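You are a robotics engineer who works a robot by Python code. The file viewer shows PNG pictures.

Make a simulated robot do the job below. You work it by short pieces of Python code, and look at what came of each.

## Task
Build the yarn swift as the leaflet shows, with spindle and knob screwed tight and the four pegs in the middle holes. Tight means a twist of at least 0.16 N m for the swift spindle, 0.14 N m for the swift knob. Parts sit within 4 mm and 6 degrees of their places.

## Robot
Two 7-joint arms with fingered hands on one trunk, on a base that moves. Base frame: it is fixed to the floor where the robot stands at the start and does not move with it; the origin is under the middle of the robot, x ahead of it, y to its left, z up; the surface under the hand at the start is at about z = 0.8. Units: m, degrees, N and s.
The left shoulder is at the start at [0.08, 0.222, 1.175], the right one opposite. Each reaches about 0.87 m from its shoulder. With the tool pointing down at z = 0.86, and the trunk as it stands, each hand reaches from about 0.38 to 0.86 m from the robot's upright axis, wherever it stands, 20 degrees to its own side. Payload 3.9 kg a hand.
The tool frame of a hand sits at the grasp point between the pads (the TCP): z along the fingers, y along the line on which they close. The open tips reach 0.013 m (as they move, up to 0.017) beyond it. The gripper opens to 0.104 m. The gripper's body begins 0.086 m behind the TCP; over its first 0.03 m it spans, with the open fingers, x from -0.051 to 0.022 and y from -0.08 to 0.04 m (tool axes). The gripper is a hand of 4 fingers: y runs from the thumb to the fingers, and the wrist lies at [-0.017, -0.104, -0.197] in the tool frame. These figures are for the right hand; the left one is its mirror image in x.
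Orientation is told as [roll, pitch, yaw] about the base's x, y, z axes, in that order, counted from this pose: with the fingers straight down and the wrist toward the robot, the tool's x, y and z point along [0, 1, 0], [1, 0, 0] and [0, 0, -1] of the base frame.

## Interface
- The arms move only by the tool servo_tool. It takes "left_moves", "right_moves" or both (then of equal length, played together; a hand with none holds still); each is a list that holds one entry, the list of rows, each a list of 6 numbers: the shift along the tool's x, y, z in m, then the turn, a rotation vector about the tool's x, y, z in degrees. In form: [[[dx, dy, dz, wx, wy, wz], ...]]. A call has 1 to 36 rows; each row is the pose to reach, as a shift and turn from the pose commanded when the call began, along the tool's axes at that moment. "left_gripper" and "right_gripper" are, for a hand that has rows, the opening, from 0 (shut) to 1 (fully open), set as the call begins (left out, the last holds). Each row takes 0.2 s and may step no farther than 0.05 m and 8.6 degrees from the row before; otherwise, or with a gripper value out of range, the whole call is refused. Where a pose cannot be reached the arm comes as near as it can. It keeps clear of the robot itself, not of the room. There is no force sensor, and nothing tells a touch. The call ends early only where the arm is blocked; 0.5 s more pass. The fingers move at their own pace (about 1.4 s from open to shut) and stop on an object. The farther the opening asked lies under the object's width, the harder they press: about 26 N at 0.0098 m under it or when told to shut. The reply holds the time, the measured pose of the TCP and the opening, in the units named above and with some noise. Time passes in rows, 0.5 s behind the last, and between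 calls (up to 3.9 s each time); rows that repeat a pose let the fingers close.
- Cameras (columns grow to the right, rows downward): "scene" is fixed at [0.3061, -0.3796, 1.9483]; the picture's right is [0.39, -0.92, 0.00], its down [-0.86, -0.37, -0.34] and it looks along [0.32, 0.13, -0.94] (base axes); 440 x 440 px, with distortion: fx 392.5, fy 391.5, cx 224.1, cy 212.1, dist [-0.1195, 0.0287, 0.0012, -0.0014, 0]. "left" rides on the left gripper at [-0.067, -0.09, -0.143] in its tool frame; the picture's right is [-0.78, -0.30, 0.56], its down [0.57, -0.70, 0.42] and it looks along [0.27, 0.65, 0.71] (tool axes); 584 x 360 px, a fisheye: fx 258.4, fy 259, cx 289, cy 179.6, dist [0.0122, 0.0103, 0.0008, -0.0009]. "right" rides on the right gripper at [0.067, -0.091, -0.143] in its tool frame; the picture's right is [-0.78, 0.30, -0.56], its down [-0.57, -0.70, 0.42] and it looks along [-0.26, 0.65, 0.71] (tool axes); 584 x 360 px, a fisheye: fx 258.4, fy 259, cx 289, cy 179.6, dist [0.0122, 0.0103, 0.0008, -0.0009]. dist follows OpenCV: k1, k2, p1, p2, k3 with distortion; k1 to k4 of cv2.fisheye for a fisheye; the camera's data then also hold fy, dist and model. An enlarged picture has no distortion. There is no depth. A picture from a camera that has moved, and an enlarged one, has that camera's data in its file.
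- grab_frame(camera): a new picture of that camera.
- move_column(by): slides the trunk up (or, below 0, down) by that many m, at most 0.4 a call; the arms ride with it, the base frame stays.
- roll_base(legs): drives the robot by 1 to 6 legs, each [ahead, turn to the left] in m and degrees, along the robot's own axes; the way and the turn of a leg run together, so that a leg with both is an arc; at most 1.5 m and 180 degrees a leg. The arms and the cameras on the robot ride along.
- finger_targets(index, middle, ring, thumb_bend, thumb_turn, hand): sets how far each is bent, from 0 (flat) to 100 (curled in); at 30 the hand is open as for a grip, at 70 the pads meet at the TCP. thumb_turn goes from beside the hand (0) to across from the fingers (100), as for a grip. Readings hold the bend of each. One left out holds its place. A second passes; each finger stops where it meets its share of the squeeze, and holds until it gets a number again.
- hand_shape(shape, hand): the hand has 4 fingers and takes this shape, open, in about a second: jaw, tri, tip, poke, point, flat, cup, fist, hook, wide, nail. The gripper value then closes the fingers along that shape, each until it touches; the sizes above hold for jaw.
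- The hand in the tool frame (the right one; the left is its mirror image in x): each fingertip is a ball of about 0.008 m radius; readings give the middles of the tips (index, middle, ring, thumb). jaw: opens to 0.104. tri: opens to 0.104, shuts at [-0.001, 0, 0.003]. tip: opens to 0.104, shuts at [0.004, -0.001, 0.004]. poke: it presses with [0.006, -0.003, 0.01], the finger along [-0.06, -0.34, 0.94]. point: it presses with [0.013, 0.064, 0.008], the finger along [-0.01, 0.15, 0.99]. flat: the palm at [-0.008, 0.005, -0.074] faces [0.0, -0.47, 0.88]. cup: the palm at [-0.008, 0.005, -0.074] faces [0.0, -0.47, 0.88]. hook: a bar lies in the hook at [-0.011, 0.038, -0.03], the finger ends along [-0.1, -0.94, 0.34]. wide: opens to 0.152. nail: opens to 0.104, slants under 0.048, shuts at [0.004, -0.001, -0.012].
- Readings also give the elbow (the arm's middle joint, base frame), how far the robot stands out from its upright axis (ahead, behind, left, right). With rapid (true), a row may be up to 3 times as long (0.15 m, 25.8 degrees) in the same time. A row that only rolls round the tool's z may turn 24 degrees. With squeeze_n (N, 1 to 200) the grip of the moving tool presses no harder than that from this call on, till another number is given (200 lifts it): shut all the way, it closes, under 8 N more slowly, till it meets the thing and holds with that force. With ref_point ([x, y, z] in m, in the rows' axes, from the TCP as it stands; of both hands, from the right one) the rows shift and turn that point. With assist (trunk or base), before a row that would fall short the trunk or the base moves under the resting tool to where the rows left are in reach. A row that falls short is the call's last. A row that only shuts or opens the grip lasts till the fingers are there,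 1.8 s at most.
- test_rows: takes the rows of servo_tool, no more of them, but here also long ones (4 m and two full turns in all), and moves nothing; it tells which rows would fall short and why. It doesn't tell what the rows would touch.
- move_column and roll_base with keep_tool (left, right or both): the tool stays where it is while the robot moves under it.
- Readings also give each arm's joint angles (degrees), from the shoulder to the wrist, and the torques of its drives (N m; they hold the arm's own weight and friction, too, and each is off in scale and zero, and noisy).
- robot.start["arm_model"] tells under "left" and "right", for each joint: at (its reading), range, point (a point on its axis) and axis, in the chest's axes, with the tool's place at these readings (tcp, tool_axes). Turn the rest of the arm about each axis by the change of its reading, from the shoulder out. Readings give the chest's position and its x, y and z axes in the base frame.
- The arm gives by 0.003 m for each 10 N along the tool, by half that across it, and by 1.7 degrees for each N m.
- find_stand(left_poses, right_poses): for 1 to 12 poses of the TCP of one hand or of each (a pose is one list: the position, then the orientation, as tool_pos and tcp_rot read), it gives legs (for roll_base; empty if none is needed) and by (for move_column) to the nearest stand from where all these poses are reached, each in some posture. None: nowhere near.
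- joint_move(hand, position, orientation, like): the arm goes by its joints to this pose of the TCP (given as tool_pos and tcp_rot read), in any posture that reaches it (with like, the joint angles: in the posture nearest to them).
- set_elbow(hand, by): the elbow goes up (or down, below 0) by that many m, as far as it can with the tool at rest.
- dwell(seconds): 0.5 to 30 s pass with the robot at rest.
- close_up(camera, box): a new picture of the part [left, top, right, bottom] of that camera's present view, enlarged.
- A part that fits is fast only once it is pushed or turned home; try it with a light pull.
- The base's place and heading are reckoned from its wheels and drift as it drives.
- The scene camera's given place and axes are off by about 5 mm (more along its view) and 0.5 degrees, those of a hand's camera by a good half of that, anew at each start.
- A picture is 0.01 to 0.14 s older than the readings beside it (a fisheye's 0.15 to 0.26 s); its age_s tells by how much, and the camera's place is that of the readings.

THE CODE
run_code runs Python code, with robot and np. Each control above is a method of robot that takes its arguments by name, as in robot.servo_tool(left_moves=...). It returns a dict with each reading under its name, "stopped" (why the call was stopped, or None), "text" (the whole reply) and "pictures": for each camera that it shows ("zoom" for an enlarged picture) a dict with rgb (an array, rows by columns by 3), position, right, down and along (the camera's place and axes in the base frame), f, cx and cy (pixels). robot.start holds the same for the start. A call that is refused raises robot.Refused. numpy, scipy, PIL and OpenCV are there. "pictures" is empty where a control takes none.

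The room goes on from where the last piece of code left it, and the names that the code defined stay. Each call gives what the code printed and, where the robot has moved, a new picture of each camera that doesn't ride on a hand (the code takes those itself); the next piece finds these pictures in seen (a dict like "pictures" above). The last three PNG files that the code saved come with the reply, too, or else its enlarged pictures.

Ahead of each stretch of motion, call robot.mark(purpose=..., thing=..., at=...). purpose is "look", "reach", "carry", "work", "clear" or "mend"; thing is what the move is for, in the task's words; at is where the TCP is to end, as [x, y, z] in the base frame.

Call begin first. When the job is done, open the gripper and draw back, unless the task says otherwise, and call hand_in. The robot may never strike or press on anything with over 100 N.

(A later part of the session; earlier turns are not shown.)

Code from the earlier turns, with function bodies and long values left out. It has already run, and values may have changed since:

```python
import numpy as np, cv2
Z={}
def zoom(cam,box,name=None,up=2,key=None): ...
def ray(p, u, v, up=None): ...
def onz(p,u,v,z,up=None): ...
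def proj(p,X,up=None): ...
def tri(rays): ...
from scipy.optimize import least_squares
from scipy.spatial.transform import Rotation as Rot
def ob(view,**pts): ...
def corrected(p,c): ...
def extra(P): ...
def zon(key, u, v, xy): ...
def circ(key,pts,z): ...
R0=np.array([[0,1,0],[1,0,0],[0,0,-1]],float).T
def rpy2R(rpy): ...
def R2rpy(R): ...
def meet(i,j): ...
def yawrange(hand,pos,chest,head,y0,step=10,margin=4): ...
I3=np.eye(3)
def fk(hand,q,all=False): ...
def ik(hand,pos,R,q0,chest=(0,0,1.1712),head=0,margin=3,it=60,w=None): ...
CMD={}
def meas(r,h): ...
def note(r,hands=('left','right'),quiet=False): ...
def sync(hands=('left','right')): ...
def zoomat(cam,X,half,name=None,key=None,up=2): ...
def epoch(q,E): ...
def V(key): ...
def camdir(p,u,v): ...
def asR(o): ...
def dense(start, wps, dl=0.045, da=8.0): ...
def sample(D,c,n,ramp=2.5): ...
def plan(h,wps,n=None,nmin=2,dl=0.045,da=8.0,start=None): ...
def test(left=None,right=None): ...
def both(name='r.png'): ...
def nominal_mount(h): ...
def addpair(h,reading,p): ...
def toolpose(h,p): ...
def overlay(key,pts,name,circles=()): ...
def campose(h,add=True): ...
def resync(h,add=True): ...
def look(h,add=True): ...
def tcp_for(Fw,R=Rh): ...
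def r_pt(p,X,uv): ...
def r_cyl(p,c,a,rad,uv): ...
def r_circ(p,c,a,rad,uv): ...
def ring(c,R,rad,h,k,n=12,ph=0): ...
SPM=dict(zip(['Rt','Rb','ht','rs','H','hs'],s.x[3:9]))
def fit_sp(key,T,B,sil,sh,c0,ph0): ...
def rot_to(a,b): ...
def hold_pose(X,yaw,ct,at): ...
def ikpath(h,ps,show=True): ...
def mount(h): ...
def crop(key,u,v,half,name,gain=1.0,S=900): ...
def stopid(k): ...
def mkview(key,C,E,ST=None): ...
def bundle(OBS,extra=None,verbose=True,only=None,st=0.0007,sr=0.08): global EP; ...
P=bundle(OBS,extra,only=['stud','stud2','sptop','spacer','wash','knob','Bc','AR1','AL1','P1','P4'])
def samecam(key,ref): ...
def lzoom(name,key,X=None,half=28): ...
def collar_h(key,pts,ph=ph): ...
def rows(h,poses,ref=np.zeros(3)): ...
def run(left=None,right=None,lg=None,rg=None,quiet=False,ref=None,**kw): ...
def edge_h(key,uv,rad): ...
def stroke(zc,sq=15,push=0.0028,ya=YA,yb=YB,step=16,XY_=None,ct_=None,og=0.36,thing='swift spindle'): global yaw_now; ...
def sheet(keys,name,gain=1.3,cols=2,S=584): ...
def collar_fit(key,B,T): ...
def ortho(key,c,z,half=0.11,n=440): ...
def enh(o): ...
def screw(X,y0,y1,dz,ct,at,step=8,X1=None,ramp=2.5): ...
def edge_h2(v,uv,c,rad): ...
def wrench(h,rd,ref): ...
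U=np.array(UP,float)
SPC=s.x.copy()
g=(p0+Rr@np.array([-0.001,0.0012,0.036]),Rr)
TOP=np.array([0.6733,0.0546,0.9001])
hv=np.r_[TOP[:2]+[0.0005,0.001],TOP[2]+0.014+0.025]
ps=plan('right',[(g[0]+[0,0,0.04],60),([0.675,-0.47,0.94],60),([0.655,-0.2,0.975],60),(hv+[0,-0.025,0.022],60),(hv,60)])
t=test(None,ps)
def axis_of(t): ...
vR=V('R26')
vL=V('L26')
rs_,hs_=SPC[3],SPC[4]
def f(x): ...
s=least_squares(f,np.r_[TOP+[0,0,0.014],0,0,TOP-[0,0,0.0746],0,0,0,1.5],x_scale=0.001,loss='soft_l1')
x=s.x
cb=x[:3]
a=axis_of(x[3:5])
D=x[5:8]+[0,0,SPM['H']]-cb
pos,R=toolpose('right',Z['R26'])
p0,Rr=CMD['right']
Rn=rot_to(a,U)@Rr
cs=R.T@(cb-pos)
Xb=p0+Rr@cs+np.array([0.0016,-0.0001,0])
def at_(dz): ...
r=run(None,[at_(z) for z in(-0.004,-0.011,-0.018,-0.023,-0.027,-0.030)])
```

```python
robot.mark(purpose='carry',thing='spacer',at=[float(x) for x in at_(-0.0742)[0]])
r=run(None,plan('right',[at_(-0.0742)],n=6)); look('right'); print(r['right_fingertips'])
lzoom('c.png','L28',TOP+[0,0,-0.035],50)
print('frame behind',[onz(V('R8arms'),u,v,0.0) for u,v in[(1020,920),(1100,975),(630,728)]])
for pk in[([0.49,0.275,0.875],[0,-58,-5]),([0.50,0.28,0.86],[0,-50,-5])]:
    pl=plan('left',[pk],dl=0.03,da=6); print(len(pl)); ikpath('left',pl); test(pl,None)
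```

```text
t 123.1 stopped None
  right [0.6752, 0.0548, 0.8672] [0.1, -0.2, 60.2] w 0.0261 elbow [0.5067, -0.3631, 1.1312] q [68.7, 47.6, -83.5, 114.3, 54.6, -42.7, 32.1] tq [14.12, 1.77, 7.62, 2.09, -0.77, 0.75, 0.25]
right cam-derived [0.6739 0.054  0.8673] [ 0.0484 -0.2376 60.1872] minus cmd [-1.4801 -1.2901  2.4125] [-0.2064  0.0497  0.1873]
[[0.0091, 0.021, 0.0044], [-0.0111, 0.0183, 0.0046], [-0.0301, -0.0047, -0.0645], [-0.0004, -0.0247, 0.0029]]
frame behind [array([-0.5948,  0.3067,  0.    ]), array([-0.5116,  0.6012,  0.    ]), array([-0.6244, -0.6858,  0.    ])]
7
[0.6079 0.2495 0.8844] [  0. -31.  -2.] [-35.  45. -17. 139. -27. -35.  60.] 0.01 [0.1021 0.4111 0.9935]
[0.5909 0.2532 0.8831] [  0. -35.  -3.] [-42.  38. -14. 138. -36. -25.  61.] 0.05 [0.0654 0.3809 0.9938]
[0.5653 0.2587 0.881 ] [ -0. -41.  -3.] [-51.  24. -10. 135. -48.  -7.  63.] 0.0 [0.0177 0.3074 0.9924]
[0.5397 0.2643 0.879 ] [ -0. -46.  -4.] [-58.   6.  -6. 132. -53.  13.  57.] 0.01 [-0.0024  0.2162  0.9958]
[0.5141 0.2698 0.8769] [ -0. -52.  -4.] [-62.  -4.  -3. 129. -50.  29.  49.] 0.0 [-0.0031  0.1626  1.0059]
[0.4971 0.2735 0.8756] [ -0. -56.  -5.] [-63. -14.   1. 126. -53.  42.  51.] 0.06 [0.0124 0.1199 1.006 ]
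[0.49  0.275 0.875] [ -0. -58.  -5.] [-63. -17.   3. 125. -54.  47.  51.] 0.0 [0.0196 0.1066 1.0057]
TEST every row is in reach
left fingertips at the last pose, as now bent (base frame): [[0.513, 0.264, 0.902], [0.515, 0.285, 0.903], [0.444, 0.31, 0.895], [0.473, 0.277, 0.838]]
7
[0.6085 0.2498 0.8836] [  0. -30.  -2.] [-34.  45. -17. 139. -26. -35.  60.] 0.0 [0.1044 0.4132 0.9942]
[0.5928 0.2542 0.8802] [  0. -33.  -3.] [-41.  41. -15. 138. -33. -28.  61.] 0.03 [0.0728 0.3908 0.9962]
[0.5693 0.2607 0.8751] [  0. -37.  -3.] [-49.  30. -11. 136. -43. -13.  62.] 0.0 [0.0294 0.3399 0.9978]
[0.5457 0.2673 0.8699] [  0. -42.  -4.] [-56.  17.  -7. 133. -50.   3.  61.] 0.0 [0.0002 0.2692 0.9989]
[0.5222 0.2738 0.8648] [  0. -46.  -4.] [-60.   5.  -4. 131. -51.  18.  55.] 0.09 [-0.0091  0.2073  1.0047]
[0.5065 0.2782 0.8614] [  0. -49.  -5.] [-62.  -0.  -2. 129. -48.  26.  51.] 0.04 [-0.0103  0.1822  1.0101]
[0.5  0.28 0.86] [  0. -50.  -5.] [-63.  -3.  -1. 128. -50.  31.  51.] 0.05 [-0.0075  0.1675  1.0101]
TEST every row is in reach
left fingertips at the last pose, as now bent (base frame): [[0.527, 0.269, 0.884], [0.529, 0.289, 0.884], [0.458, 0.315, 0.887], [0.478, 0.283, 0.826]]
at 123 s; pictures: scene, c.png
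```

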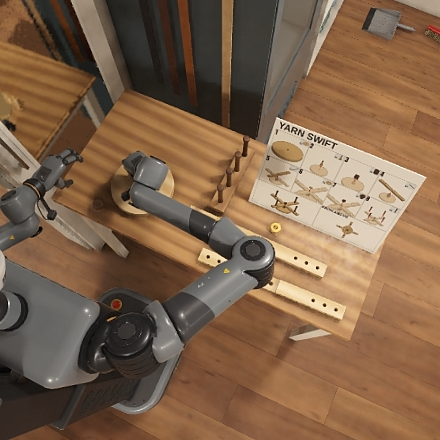

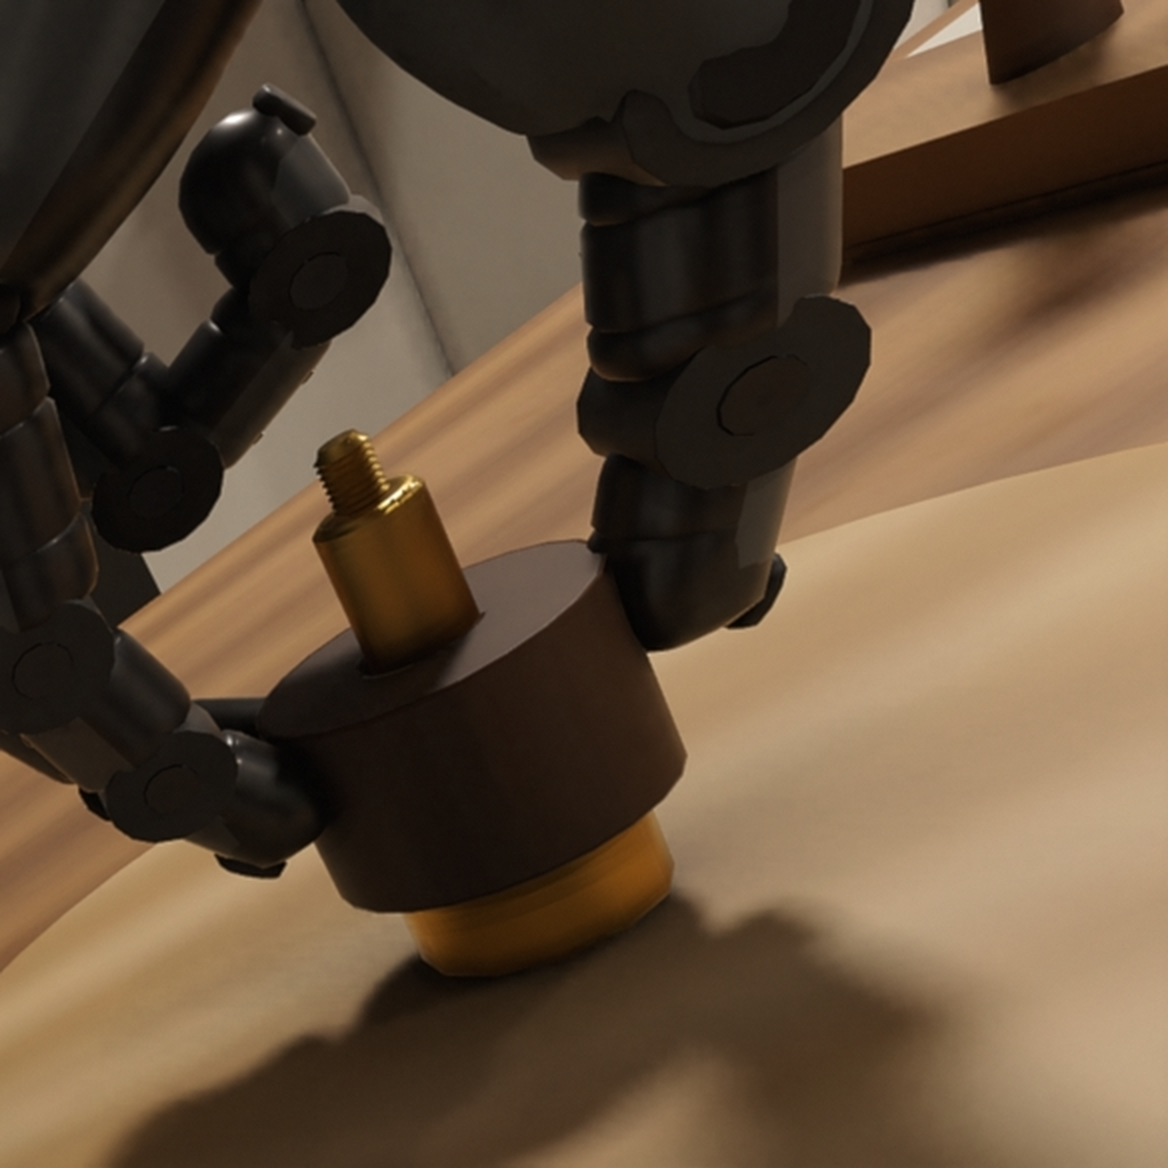

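```python
robot.mark(purpose='clear',thing='spacer',at=[float(x) for x in CMD['right'][0]+[0,0,0.06]])
note(robot.hand_shape(shape='jaw',hand='right'),['right'])
Ac=(P['AL1']+P['AR1'])/2; dA=P['AL1']-P['AR1']; yA=np.degrees(np.arctan2(dA[1],dA[0]))-90; print(Ac,yA)
p0,Rr=CMD['right']; gA=Ac+rpy2R([0,0,yA])@np.array([-0.038,0,0]); gA[2]=0.8135
ps=plan('right',[(p0+[0,0,0.035],59),(p0+[-0.005,-0.02,0.075],54),([0.60,-0.25,0.95],25),(gA+[0.003,0.02,0.075],2),(gA+[0,0,0.035],yA)])
pl=plan('left',[([0.50,0.28,0.865],[0,-50,-5])],n=12)
t=test(pl,ps)
if 'every row is in reach' in t['text']:
    robot.mark(purpose='reach',thing='lower arm',at=[float(x) for x in ps[-1][0]])
    r=run(pl,ps+[ps[-1]],rg=0.62); look('right'); look('left'); print(r['right_fingertips'])
    zoomat('right',Ac,75,'b.png','R29'); both(); lzoom('c.png','L29',TOP+[0,0,-0.03],35)
```

```text
t 124.0 stopped None
  right [0.675, 0.0547, 0.8648] [0.2, -0.2, 60.3] w 0.0991 elbow [0.5051, -0.3626, 1.1288] q [68.6, 47.5, -83.5, 114.1, 54.6, -42.7, 32.1] tq [15.85, 3.21, 9.01, 2.72, -0.98, 0.75, 0.21]
[ 0.5436 -0.4319  0.8169] -0.10333271164257951
TEST every row is in reach
left fingertips at the last pose, as now bent (base frame): [[0.527, 0.269, 0.889], [0.529, 0.289, 0.889], [0.458, 0.315, 0.892], [0.478, 0.283, 0.831]]
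right fingertips at the last pose, as now bent (base frame): [[0.601, -0.459, 0.845], [0.597, -0.482, 0.843], [0.595, -0.505, 0.846], [0.485, -0.471, 0.846]]
t 129.3 stopped None
  left [0.5013, 0.2814, 0.8618] [0.0, -50.4, -4.9] w 0.0593 elbow [-0.0113, 0.1822, 1.0137] q [-63.2, 0.4, -2.4, 128.5, -43.5, 28.0, 46.6] tq [-3.22, 0.64, 1.99, 8.61, -0.15, 0.5, 0.1]
  right [0.5433, -0.4708, 0.8472] [0.2, 0.3, 0.2] w 0.0653 elbow [0.1811, -0.3015, 0.8984] q [-15.1, 12.6, 33.4, 129.8, 35.9, -88.2, -19.2] tq [4.05, 5.49, 2.68, 7.61, -0.32, 0.82, 0.16]
right cam-derived [ 0.543  -0.4719  0.8486] [0.1061 0.2907 0.1863] minus cmd [-0.532  -2.0024  0.1163] [0.1059 0.2908 0.2893]
left cam-derived [0.4996 0.2809 0.8607] [ -0.0264 -50.284   -4.8626] minus cmd [-0.3984  0.8922 -4.2643] [-0.0413 -0.2815  0.1171]
[[0.0109, 0.0382, 0.0041], [-0.011, 0.0393, 0.0038], [-0.0333, 0.0397, 0.0004], [0.0, -0.0408, 0.0024]]
at 129 s; pictures: scene, b.png, r.png, c.png
```

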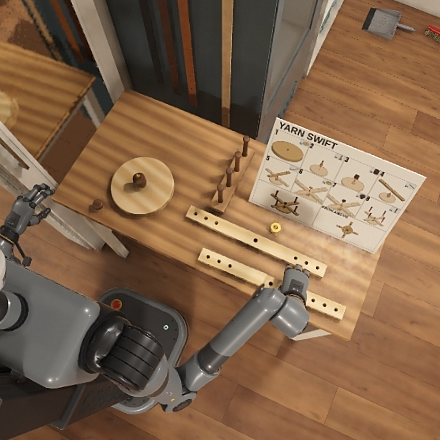

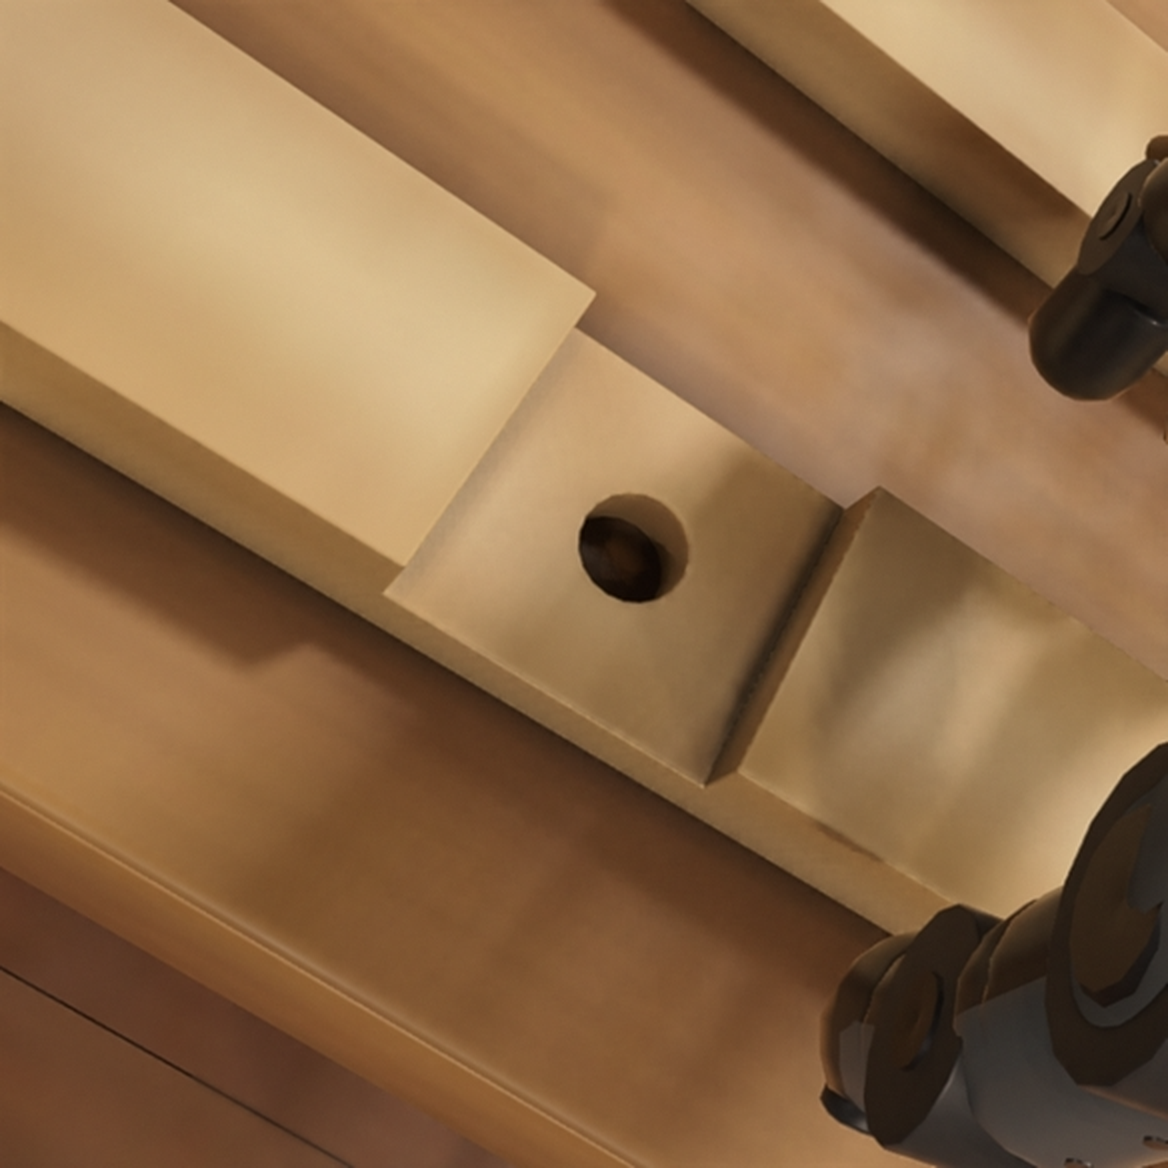

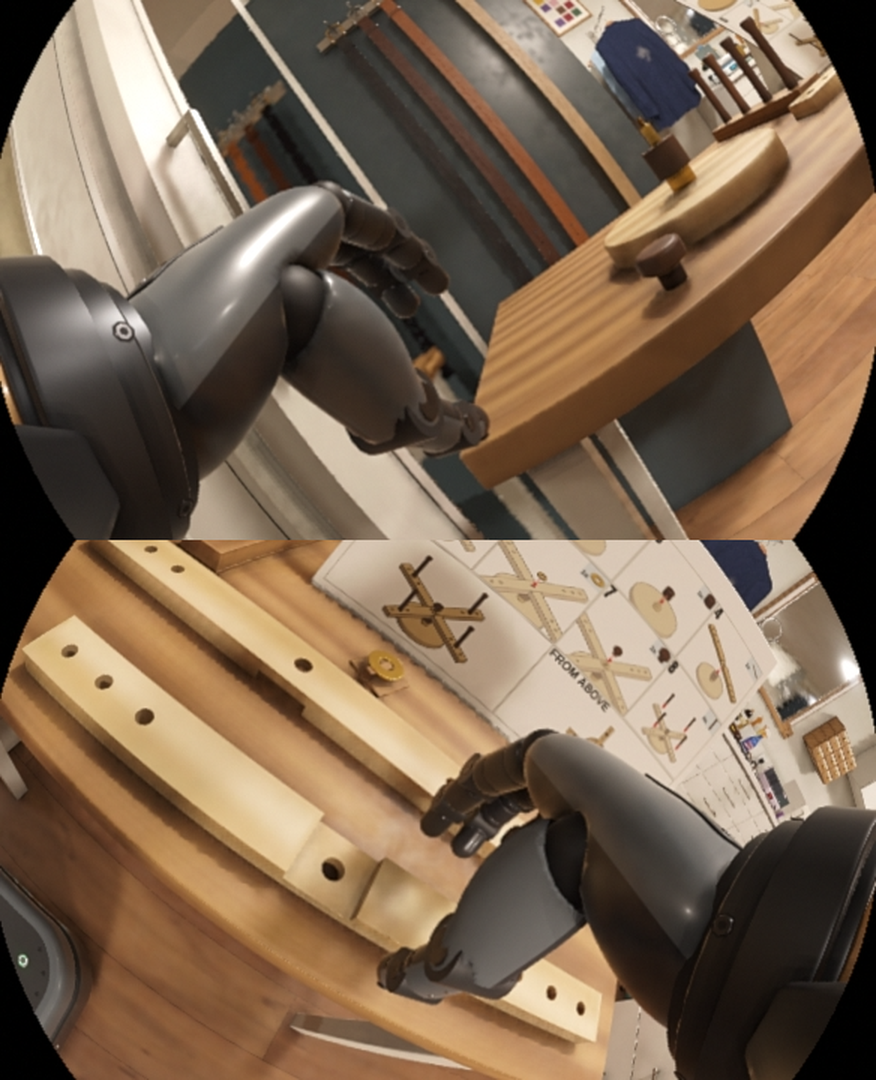

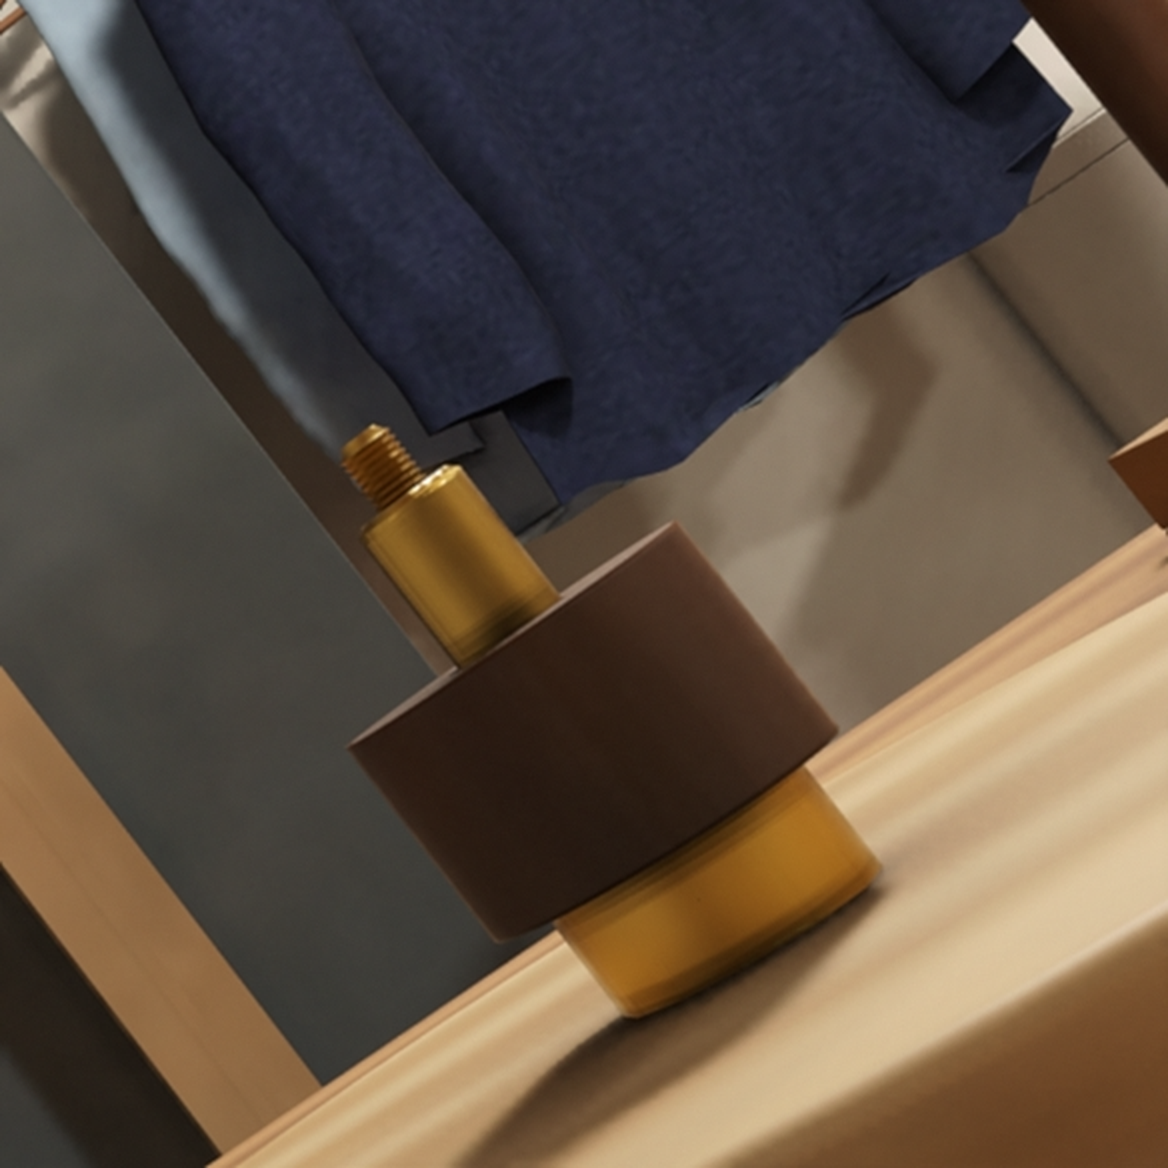

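```python
v=V('R29'); zt=0.8169
tp={k:onz(v,*uv,zt) for k,uv in dict(fl=(596,293),nl=(404,566),fr=(880,487),nr=(740,772)).items()}; print(tp)
cA=np.mean(list(tp.values()),0); print('centre',cA,'width',np.linalg.norm(tp['fl']-tp['nl']),np.linalg.norm(tp['fr']-tp['nr']),'notch',np.linalg.norm(tp['fl']-tp['fr']),np.linalg.norm(tp['nl']-tp['nr']))
print('floor',zon('R29',385,594,tp['nl']),zon('R29',705,785,tp['nr']),zon('R29',634,548,cA))
o,d=ray(v,400,640); print('bottom',(o+d*(tp['nl'][0]-o[0])/d[0]))
pos,R=toolpose('right',Z['R29']); print('in tool',R.T@(cA-pos))
```

```text
{'fl': array([ 0.5651, -0.4118,  0.8169]), 'nl': array([ 0.5255, -0.4118,  0.8169]), 'fr': array([ 0.5651, -0.4532,  0.8169]), 'nr': array([ 0.5255, -0.4534,  0.8169])}
centre [ 0.5453 -0.4326  0.8169] width 0.03962380459326086 0.03960675575652983 notch 0.0413645684694234 0.04155335510948203
floor (np.float64(0.808), np.float64(0.0005)) (np.float64(0.8079), np.float64(0.0005)) (np.float64(0.8075), np.float64(0.0001))
bottom [ 0.5255 -0.4169  0.7988]
in tool [0.0393 0.0026 0.0318]
at 129 s; pictures: none, as the robot has not moved
```

```python
p0,Rr=CMD['right']; Rn=rpy2R([0,0,-0.25])
g=(p0+Rr@np.array([0.002,0.0028,0.036]),Rn)
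robot.mark(purpose='reach',thing='lower arm',at=[float(x) for x in g[0]])
run(None,plan('right',[g],n=4),quiet=True)
r=run(None,[g],rg=0,squeeze_n=26); print(r['right_fingertips'])
robot.mark(purpose='carry',thing='lower arm',at=[float(x) for x in g[0]+[0,0,0.05]])
ps=plan('right',[(g[0]+[0,0,0.05],Rn)],n=5)
r=run(None,ps); look('right'); print(r['right_fingertips'])
zoomat('right',cA+[0,0,0.05],75,'b.png','R30'); both(); zoom('scene',[190,210,360,340],'a.png',key='S30')
```

```text
t 132.1 stopped None
  right [0.5466, -0.4679, 0.8129] [0.1, 0.1, -0.2] w 0.0362 elbow [0.165, -0.3016, 0.9017] q [-18.6, 12.8, 29.4, 126.5, 35.2, -80.5, -19.2] tq [3.74, 5.95, 3.04, 7.73, -0.4, 0.39, 0.18]
[[0.0084, 0.0248, 0.0036], [-0.0104, 0.0238, 0.0039], [-0.0324, 0.0236, 0.001], [0.0007, -0.0307, 0.0037]]
t 133.4 stopped None
  right [0.5471, -0.4695, 0.8622] [-0.1, 0.1, -0.2] w 0.0297 elbow [0.1745, -0.32, 0.9057] q [-16.6, 16.4, 32.2, 131.2, 37.9, -87.5, -15.1] tq [5.32, 6.87, 3.41, 8.11, -0.29, 0.89, 0.3]
right cam-derived [ 0.5454 -0.4704  0.8613] [-0.1459  0.0439 -0.1667] minus cmd [-0.9305 -2.4843 -1.1986] [-0.1458  0.0444  0.0834]
[[0.0092, 0.0233, 0.0033], [-0.0115, 0.0225, 0.0039], [-0.0316, 0.0233, 0.0], [0.0006, -0.0282, 0.0027]]
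at 133 s; pictures: scene, b.png, r.png, a.png
```

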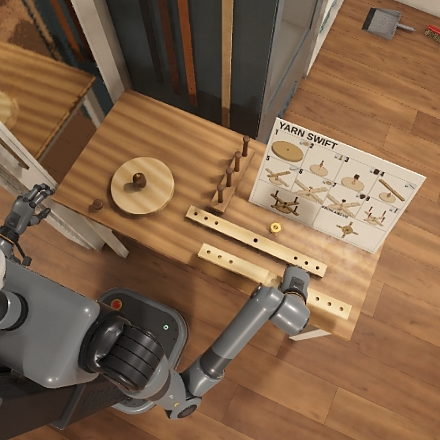

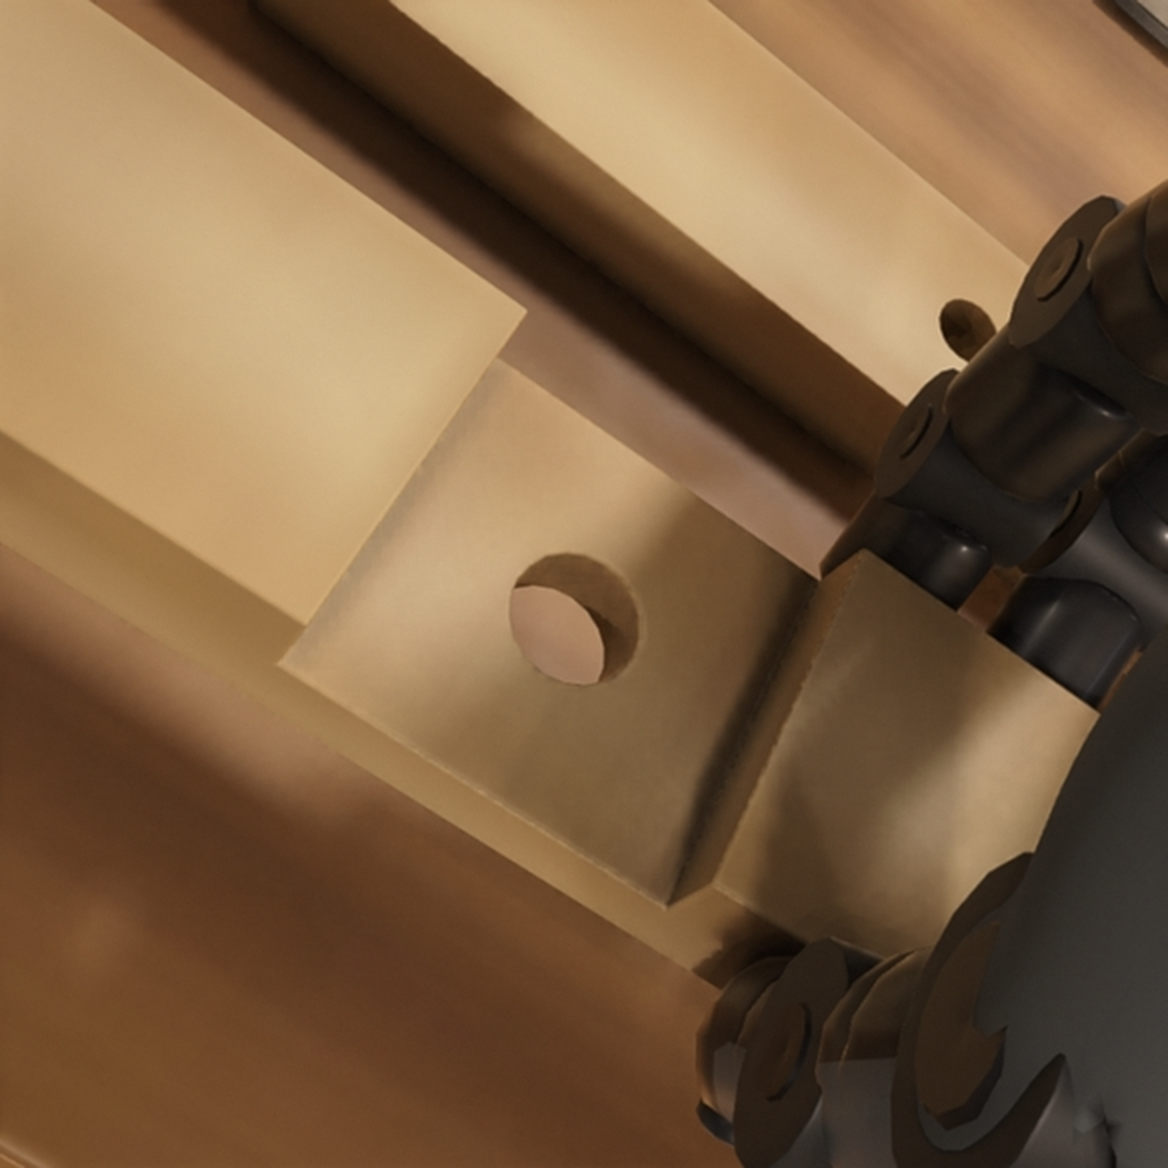

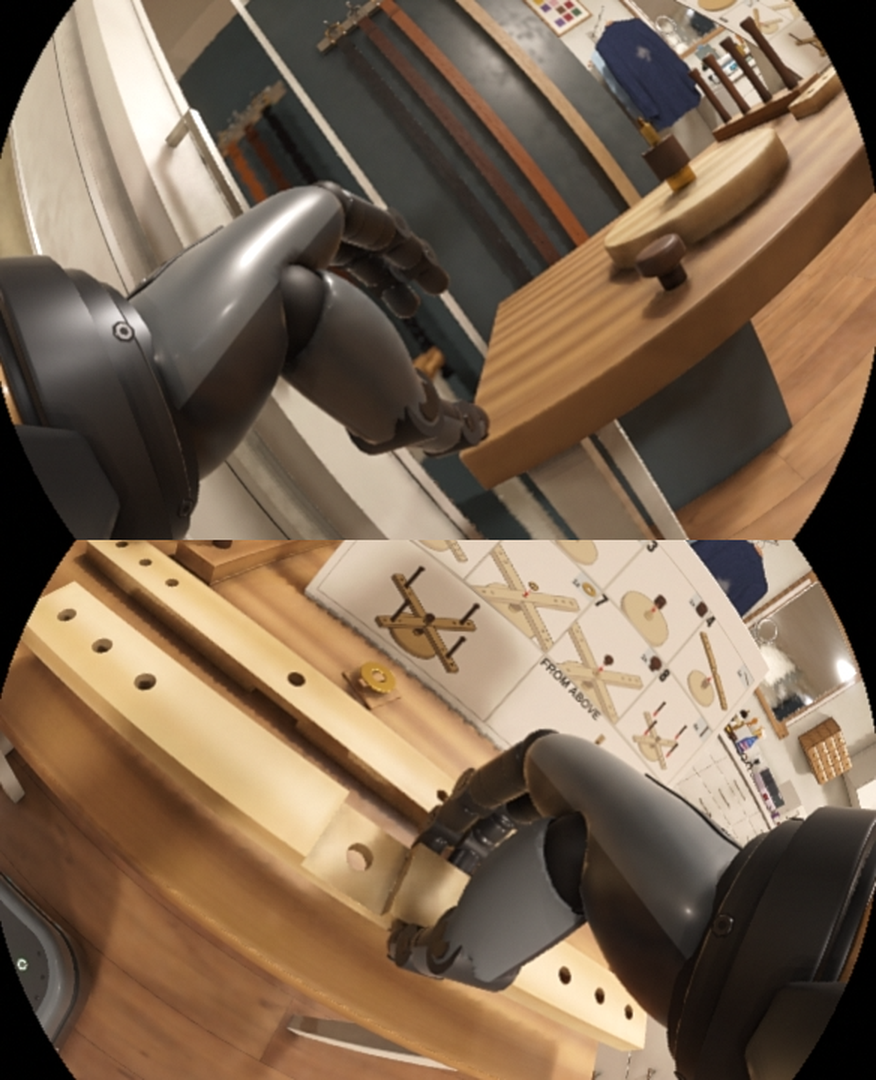

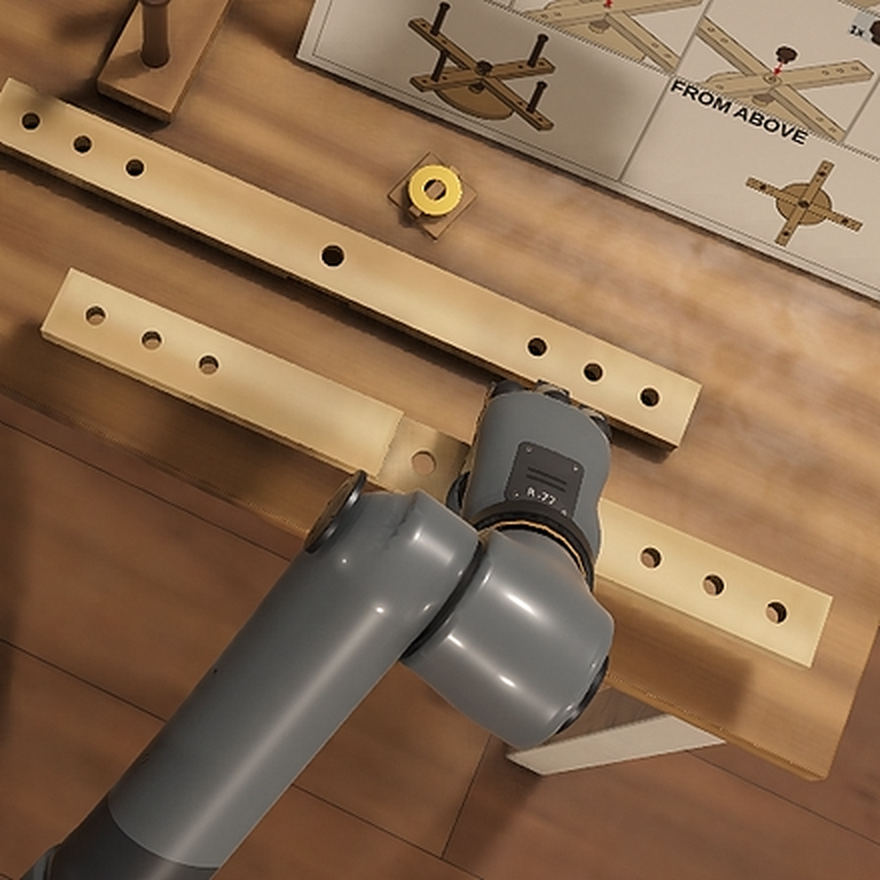

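```python
hw,hn=0.0198,0.0207
MA=dict(fl=(hn,hw,0),nl=(hn,-hw,0),fr=(-hn,hw,0),nr=(-hn,-hw,0),Fnl=(hn,-hw,0.009),Fnr=(-hn,-hw,0.009),Ffr=(-hn,hw,0.009),Ffl=(hn,hw,0.009),hA=(0,0,0.009),hB=(0,0,0),
        L1=(0.2003,0,0),L2=(0.1653,0,0),L3=(0.1302,0,0),R1=(-0.2003,0,0),R2=(-0.1653,0,0),R3=(-0.1302,0,0),
        Lf=(0.2252,hw,0),Ln=(0.2252,-hw,0),Rf=(-0.2252,hw,0),Rn=(-0.2252,-hw,0))
def fullframe(cam,key,up=1.5):
    p=dict(robot.grab_frame(camera=cam)['pictures'][cam]); p['up']=up; Z[key]=p; return p
def fit_rigid(obs,p0,R0_,M=MA,show=True):
    # obs: list of (view, {name:uv}, sigma mm)
    def f(x):
        R=Rot.from_rotvec(x[3:6]).as_matrix()@R0_; o=[]
        for v,pts,sg in obs:
            for n,uv in pts.items(): o+=[e/sg for e in r_pt(v,x[:3]+R@np.array(M[n]),uv)]
        return np.array(o)
    s=least_squares(f,np.r_[p0,0,0,0],x_scale=[.001]*3+[.01]*3,loss='soft_l1')
    if show: print('rms',np.std(s.fun),'sd',np.sqrt(np.diag(np.linalg.inv(s.jac.T@s.jac)))*[1e3,1e3,1e3,57,57,57])
    return s.x[:3],Rot.from_rotvec(s.x[3:6]).as_matrix()@R0_
fullframe('right','R30f')
cA2,RA=fit_rigid([(V('R30'),dict(fl=(527,311),nl=(305,626),fr=(862,550),nr=(717,882),Fnl=(278,662),Fnr=(667,907),Ffr=(820,578),hA=(574,619)),0.15),
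   (V('R30f'),dict(L1=(67,75),L2=(101,106),L3=(145,142),R3=(565,435),R2=(600,456),R1=(630,472)),0.7)],cA+[0,0,0.05],R0)
pos,R=toolpose('right',Z['R30']); print(cA2,R2rpy(RA),'in tool',R.T@(cA2-pos),np.degrees(Rot.from_matrix(R.T@RA).as_rotvec()))
```

```text
rms 0.7598215601722329 sd [0.1815 0.1015 0.329  0.1429 0.518  0.1065]
[ 0.5445 -0.4333  0.8629] [-2.0613  0.3932 -1.1814] in tool [ 0.0371 -0.001  -0.0017] [ 0.3688 -1.9114  1.0078]
at 133 s; pictures: none, as the robot has not moved
```

```python
def grip_of(cw,Rw,key):
    pos,R=toolpose('right',Z[key]); return R.T@(cw-pos),R.T@Rw
def tool_for(X,Robj,G):
    R=asR(Robj)@G[1].T; return np.array(X,float)-R@G[0],R
GA=grip_of(cA2,RA,'R30')
OFFC=np.array([0.0012,0.0012,-0.0005])   # command minus true, as seen so far near the spindle
hv=TOP+[0,0,0.018+0.016]+OFFC
ps=plan('right',[tool_for([0.57,-0.36,0.925],0,GA),tool_for([0.645,-0.10,0.965],0,GA),tool_for(hv+[-0.002,-0.012,0.015],0,GA),tool_for(hv,0,GA)],dl=0.035)
t=test(None,ps)
if 'every row is in reach' in t['text']:
    robot.mark(purpose='carry',thing='lower arm',at=[float(x) for x in ps[-1][0]])
    r=run(None,ps+[ps[-1]]); look('right'); print(r['right_fingertips'])
    zoomat('right',TOP+[0,0,0.0],75,'b.png','R31'); fullframe('right','R31f'); both(); lzoom('c.png','L31',TOP+[0,0,0.005],40)
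```

```text
TEST every row is in reach
right fingertips at the last pose, as now bent (base frame): [[0.699, 0.027, 0.927], [0.699, 0.007, 0.926], [0.699, -0.013, 0.93], [0.648, 0.017, 0.928]]
t 137.4 stopped None
  right [0.6755, 0.0185, 0.9302] [2.1, -0.3, 0.8] w 0.0289 elbow [0.4164, -0.2546, 0.9404] q [31.2, 13.9, -46.8, 117.0, 3.1, -102.6, 57.9] tq [12.87, -2.5, 4.89, 7.7, -1.19, 0.83, 0.27]
right cam-derived [0.6755 0.0174 0.9318] [ 2.1198 -0.3162  0.7614] minus cmd [-0.6325 -1.4377  1.1773] [ 0.2106  0.0725 -0.2388]
[[0.0092, 0.0233, 0.0033], [-0.0115, 0.0225, 0.0039], [-0.0316, 0.0233, 0.0], [0.0003, -0.0267, 0.0036]]
at 137 s; pictures: scene, b.png, r.png, c.png
```

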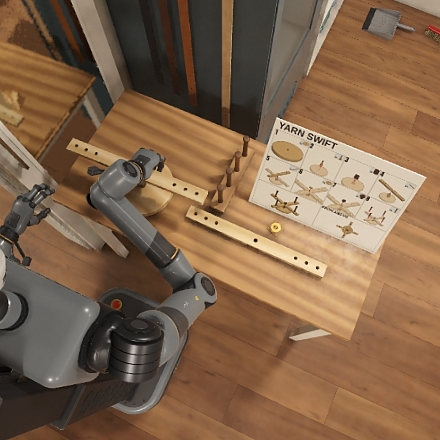

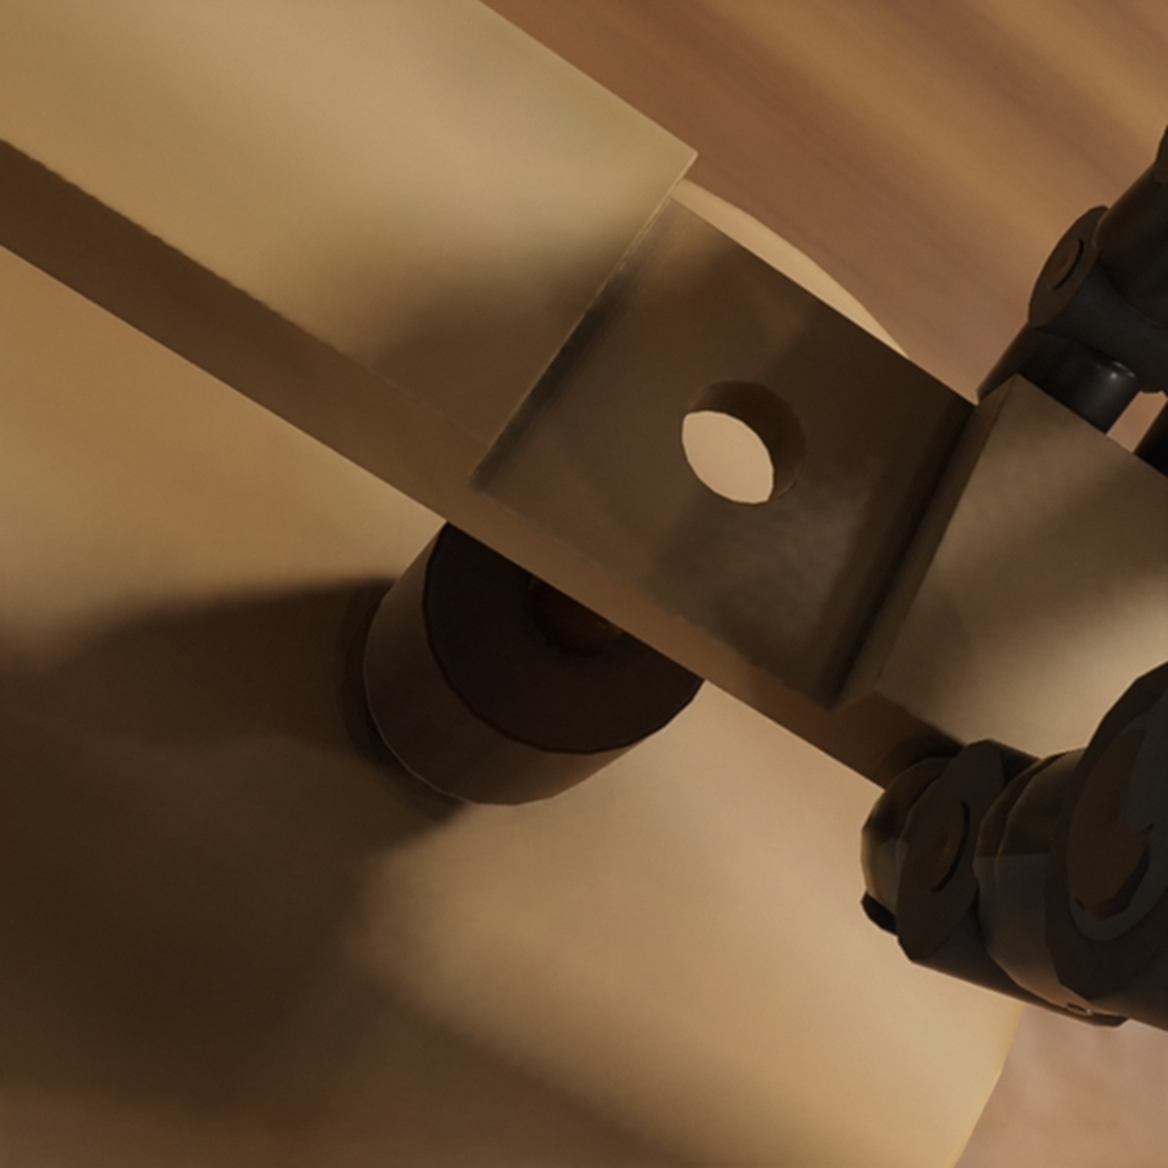

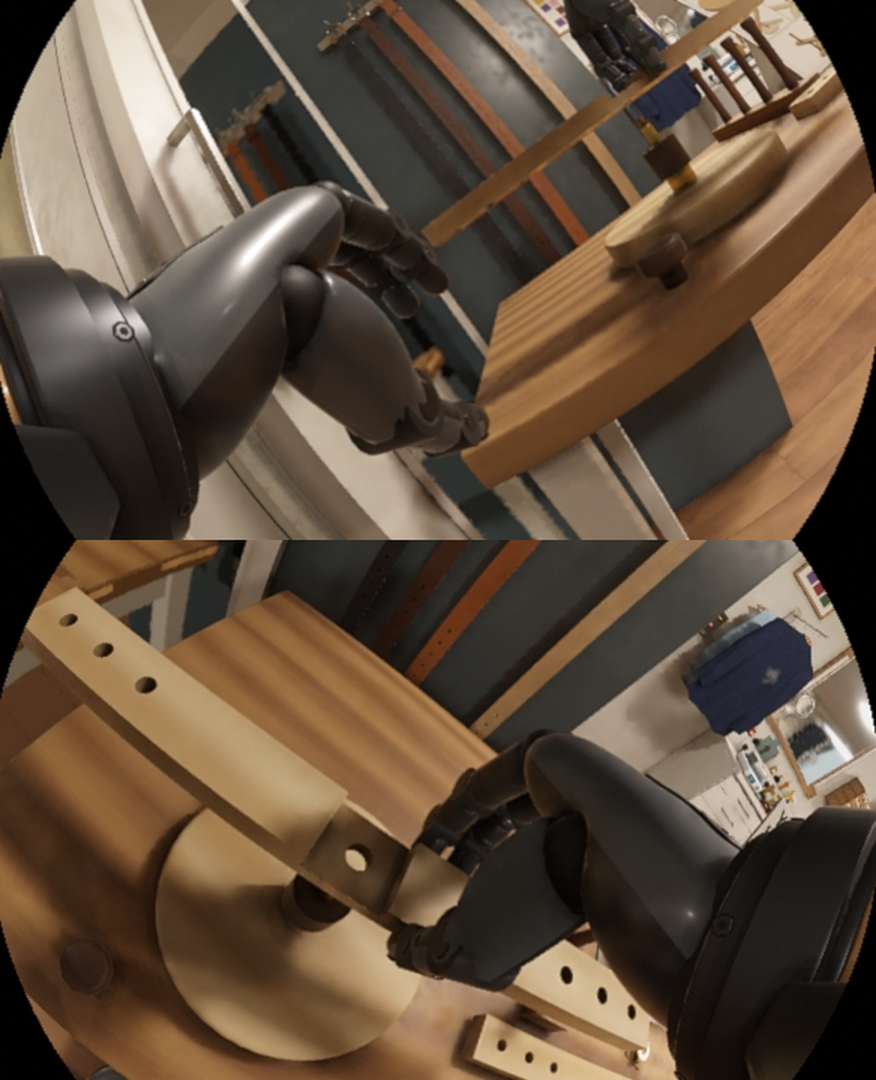

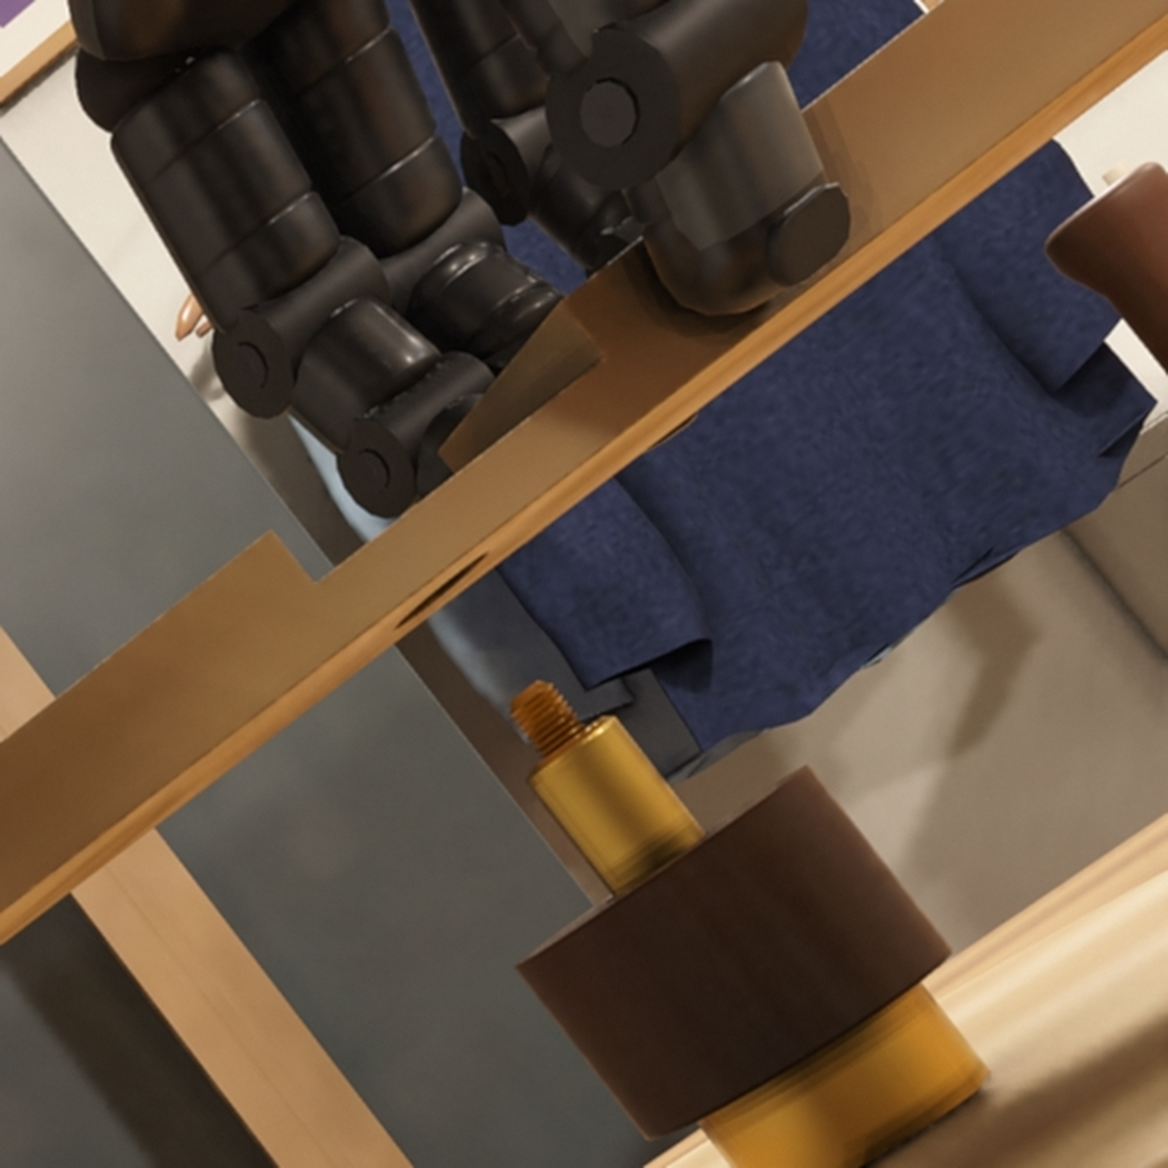

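```python
MA['hbot']=(0,0,0.018)
def fit_over(vR,pR,extraR,vL,pL,extraL,X0,Robj,M=MA,more=()):
    def f(x):
        R=Rot.from_rotvec(x[3:6]).as_matrix()@Robj; c=x[:3]; top=x[6:9]; dl=x[9:12]; sh=np.r_[x[12:14],0]; o=[]
        for n,uv in pR.items(): o+=r_pt(vR,c+R@np.array(M[n]),uv)
        for v,pts,sg in more:
            for n,uv in pts.items(): o+=[e*0.15/sg for e in r_pt(v,c+R@np.array(M[n]),uv)]
        for n,uv in pL.items(): o+=r_pt(vL,c+dl+R@np.array(M[n]),uv)
        o+=extraR(top,sh,x[14:])+extraL(top+dl,sh,x[14:])
        return np.r_[np.array(o)/0.15,dl/0.002,sh[:2]/0.0004,x[14:]/0.05]
    s=least_squares(f,np.r_[X0,0,0,0,TOP,0,0,0,0,0,0],x_scale=0.001,loss='soft_l1'); x=s.x
    C=np.linalg.inv(s.jac.T@s.jac); Jd=np.zeros((3,len(x))); Jd[:,:3]=-I3; Jd[:,6:9]=I3
    print('rms',np.std(s.fun),'max',np.abs(s.fun).max(),'top',x[6:9],'dl',x[9:12]*1000,'sh',x[12:14]*1000,'sd rel',np.sqrt(np.diag(Jd@C@Jd.T))*1000)
    return x[:3],Rot.from_rotvec(x[3:6]).as_matrix()@Robj,x[6:9],x
HS=SPM['H']-0.016-0.0297   # spindle top above spacer top
vR,vL=V('R31'),V('L31')
eR=lambda top,sh,e: sum([r_circ(vR,top+sh-[0,0,HS],U,rs_,uv) for uv in[(445,523),(423,600),(440,665),(490,725),(570,752),(640,740),(703,682)]]+[r_circ(vR,top+sh-[0,0,HS+hs_],U,rs_,uv) for uv in[(364,670),(380,730),(430,785),(500,804)]],[])
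eL=lambda top,sh,e: r_pt(vL,top,(527,691))+sum([r_cyl(vL,top,U,0.0059,uv) for uv in[(531,780),(610,893),(615,718),(703,833)]]+[r_cyl(vL,top+sh,U,rs_,uv) for uv in[(520,968),(645,1137),(808,768),(950,951)]],[])
c,RA,top,x=fit_over(vR,dict(fl=(697,153),fr=(1017,375),nr=(877,680),Fnl=(470,485),Fnr=(832,709),Ffr=(978,405),hA=(744,442)),eR,vL,dict(nl=(272,532),Fnl=(315,584),Fnr=(601,359),nr=(566,297),hbot=(443,590)),eL,hv,R0,
   more=[(V('R31f'),dict(L1=(68,80),L2=(103,110),L3=(146,145),R3=(566,435),R2=(602,456),R1=(631,472)),0.7)])
GA=grip_of(c,RA,'R31'); print(R2rpy(RA),GA[0],'top - hole bottom',(top-(c+RA@MA['hbot']))*1000)
```

```text
rms 1.3262532933496247 max 4.4308092712798866 top [0.6744 0.0535 0.8987] dl [ 0.3624 -0.7775  1.4182] sh [0.1118 0.361 ] sd rel [0.4246 0.2547 0.2256]
[-0.7214  0.35   -0.4452] [ 0.0372 -0.0007 -0.0011] top - hole bottom [  0.1997  -0.7913 -17.6471]
at 137 s; pictures: none, as the robot has not moved
```

```python
def obj_cmd(G): 
    p0,Rr=CMD['right']; return p0+Rr@G[0],Rr@G[1]
Xo,Ro=obj_cmd(GA); dR=rpy2R([0,0,0])@RA.T; Rt=dR@Ro; Xo=Xo+np.array([0.0002,-0.0008,0])
robot.mark(purpose='carry',thing='lower arm',at=[float(x) for x in tool_for(Xo-[0,0,0.0465],Rt,GA)[0]])
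r=run(None,[tool_for(Xo+[0,0,z],Rt,GA) for z in(-0.004,-0.012,-0.02,-0.025,-0.029,-0.033)]); look('right'); print(r['right_fingertips'])
zoomat('right',TOP+[0,0,0.0],60,'b.png','R32',up=1); lzoom('c.png','L32',TOP+[0,0,-0.01],40)
```

```text
t 138.9 stopped None
  right [0.6762, 0.0168, 0.898] [2.7, -0.6, 1.4] w 0.0289 elbow [0.4023, -0.2676, 0.9314] q [27.6, 15.5, -48.6, 115.6, 1.3, -96.8, 58.4] tq [12.75, -2.74, 4.54, 7.86, -1.38, 0.9, 0.33]
right cam-derived [0.6774 0.0167 0.8977] [ 2.7488 -0.5171  1.4646] minus cmd [ 0.7719 -1.3284  0.489 ] [0.1222 0.2396 0.0286]
[[0.0092, 0.0233, 0.0033], [-0.0115, 0.0225, 0.0039], [-0.0316, 0.0233, 0.0], [-0.0001, -0.0277, 0.0026]]
at 139 s; pictures: scene, b.png, c.png
```

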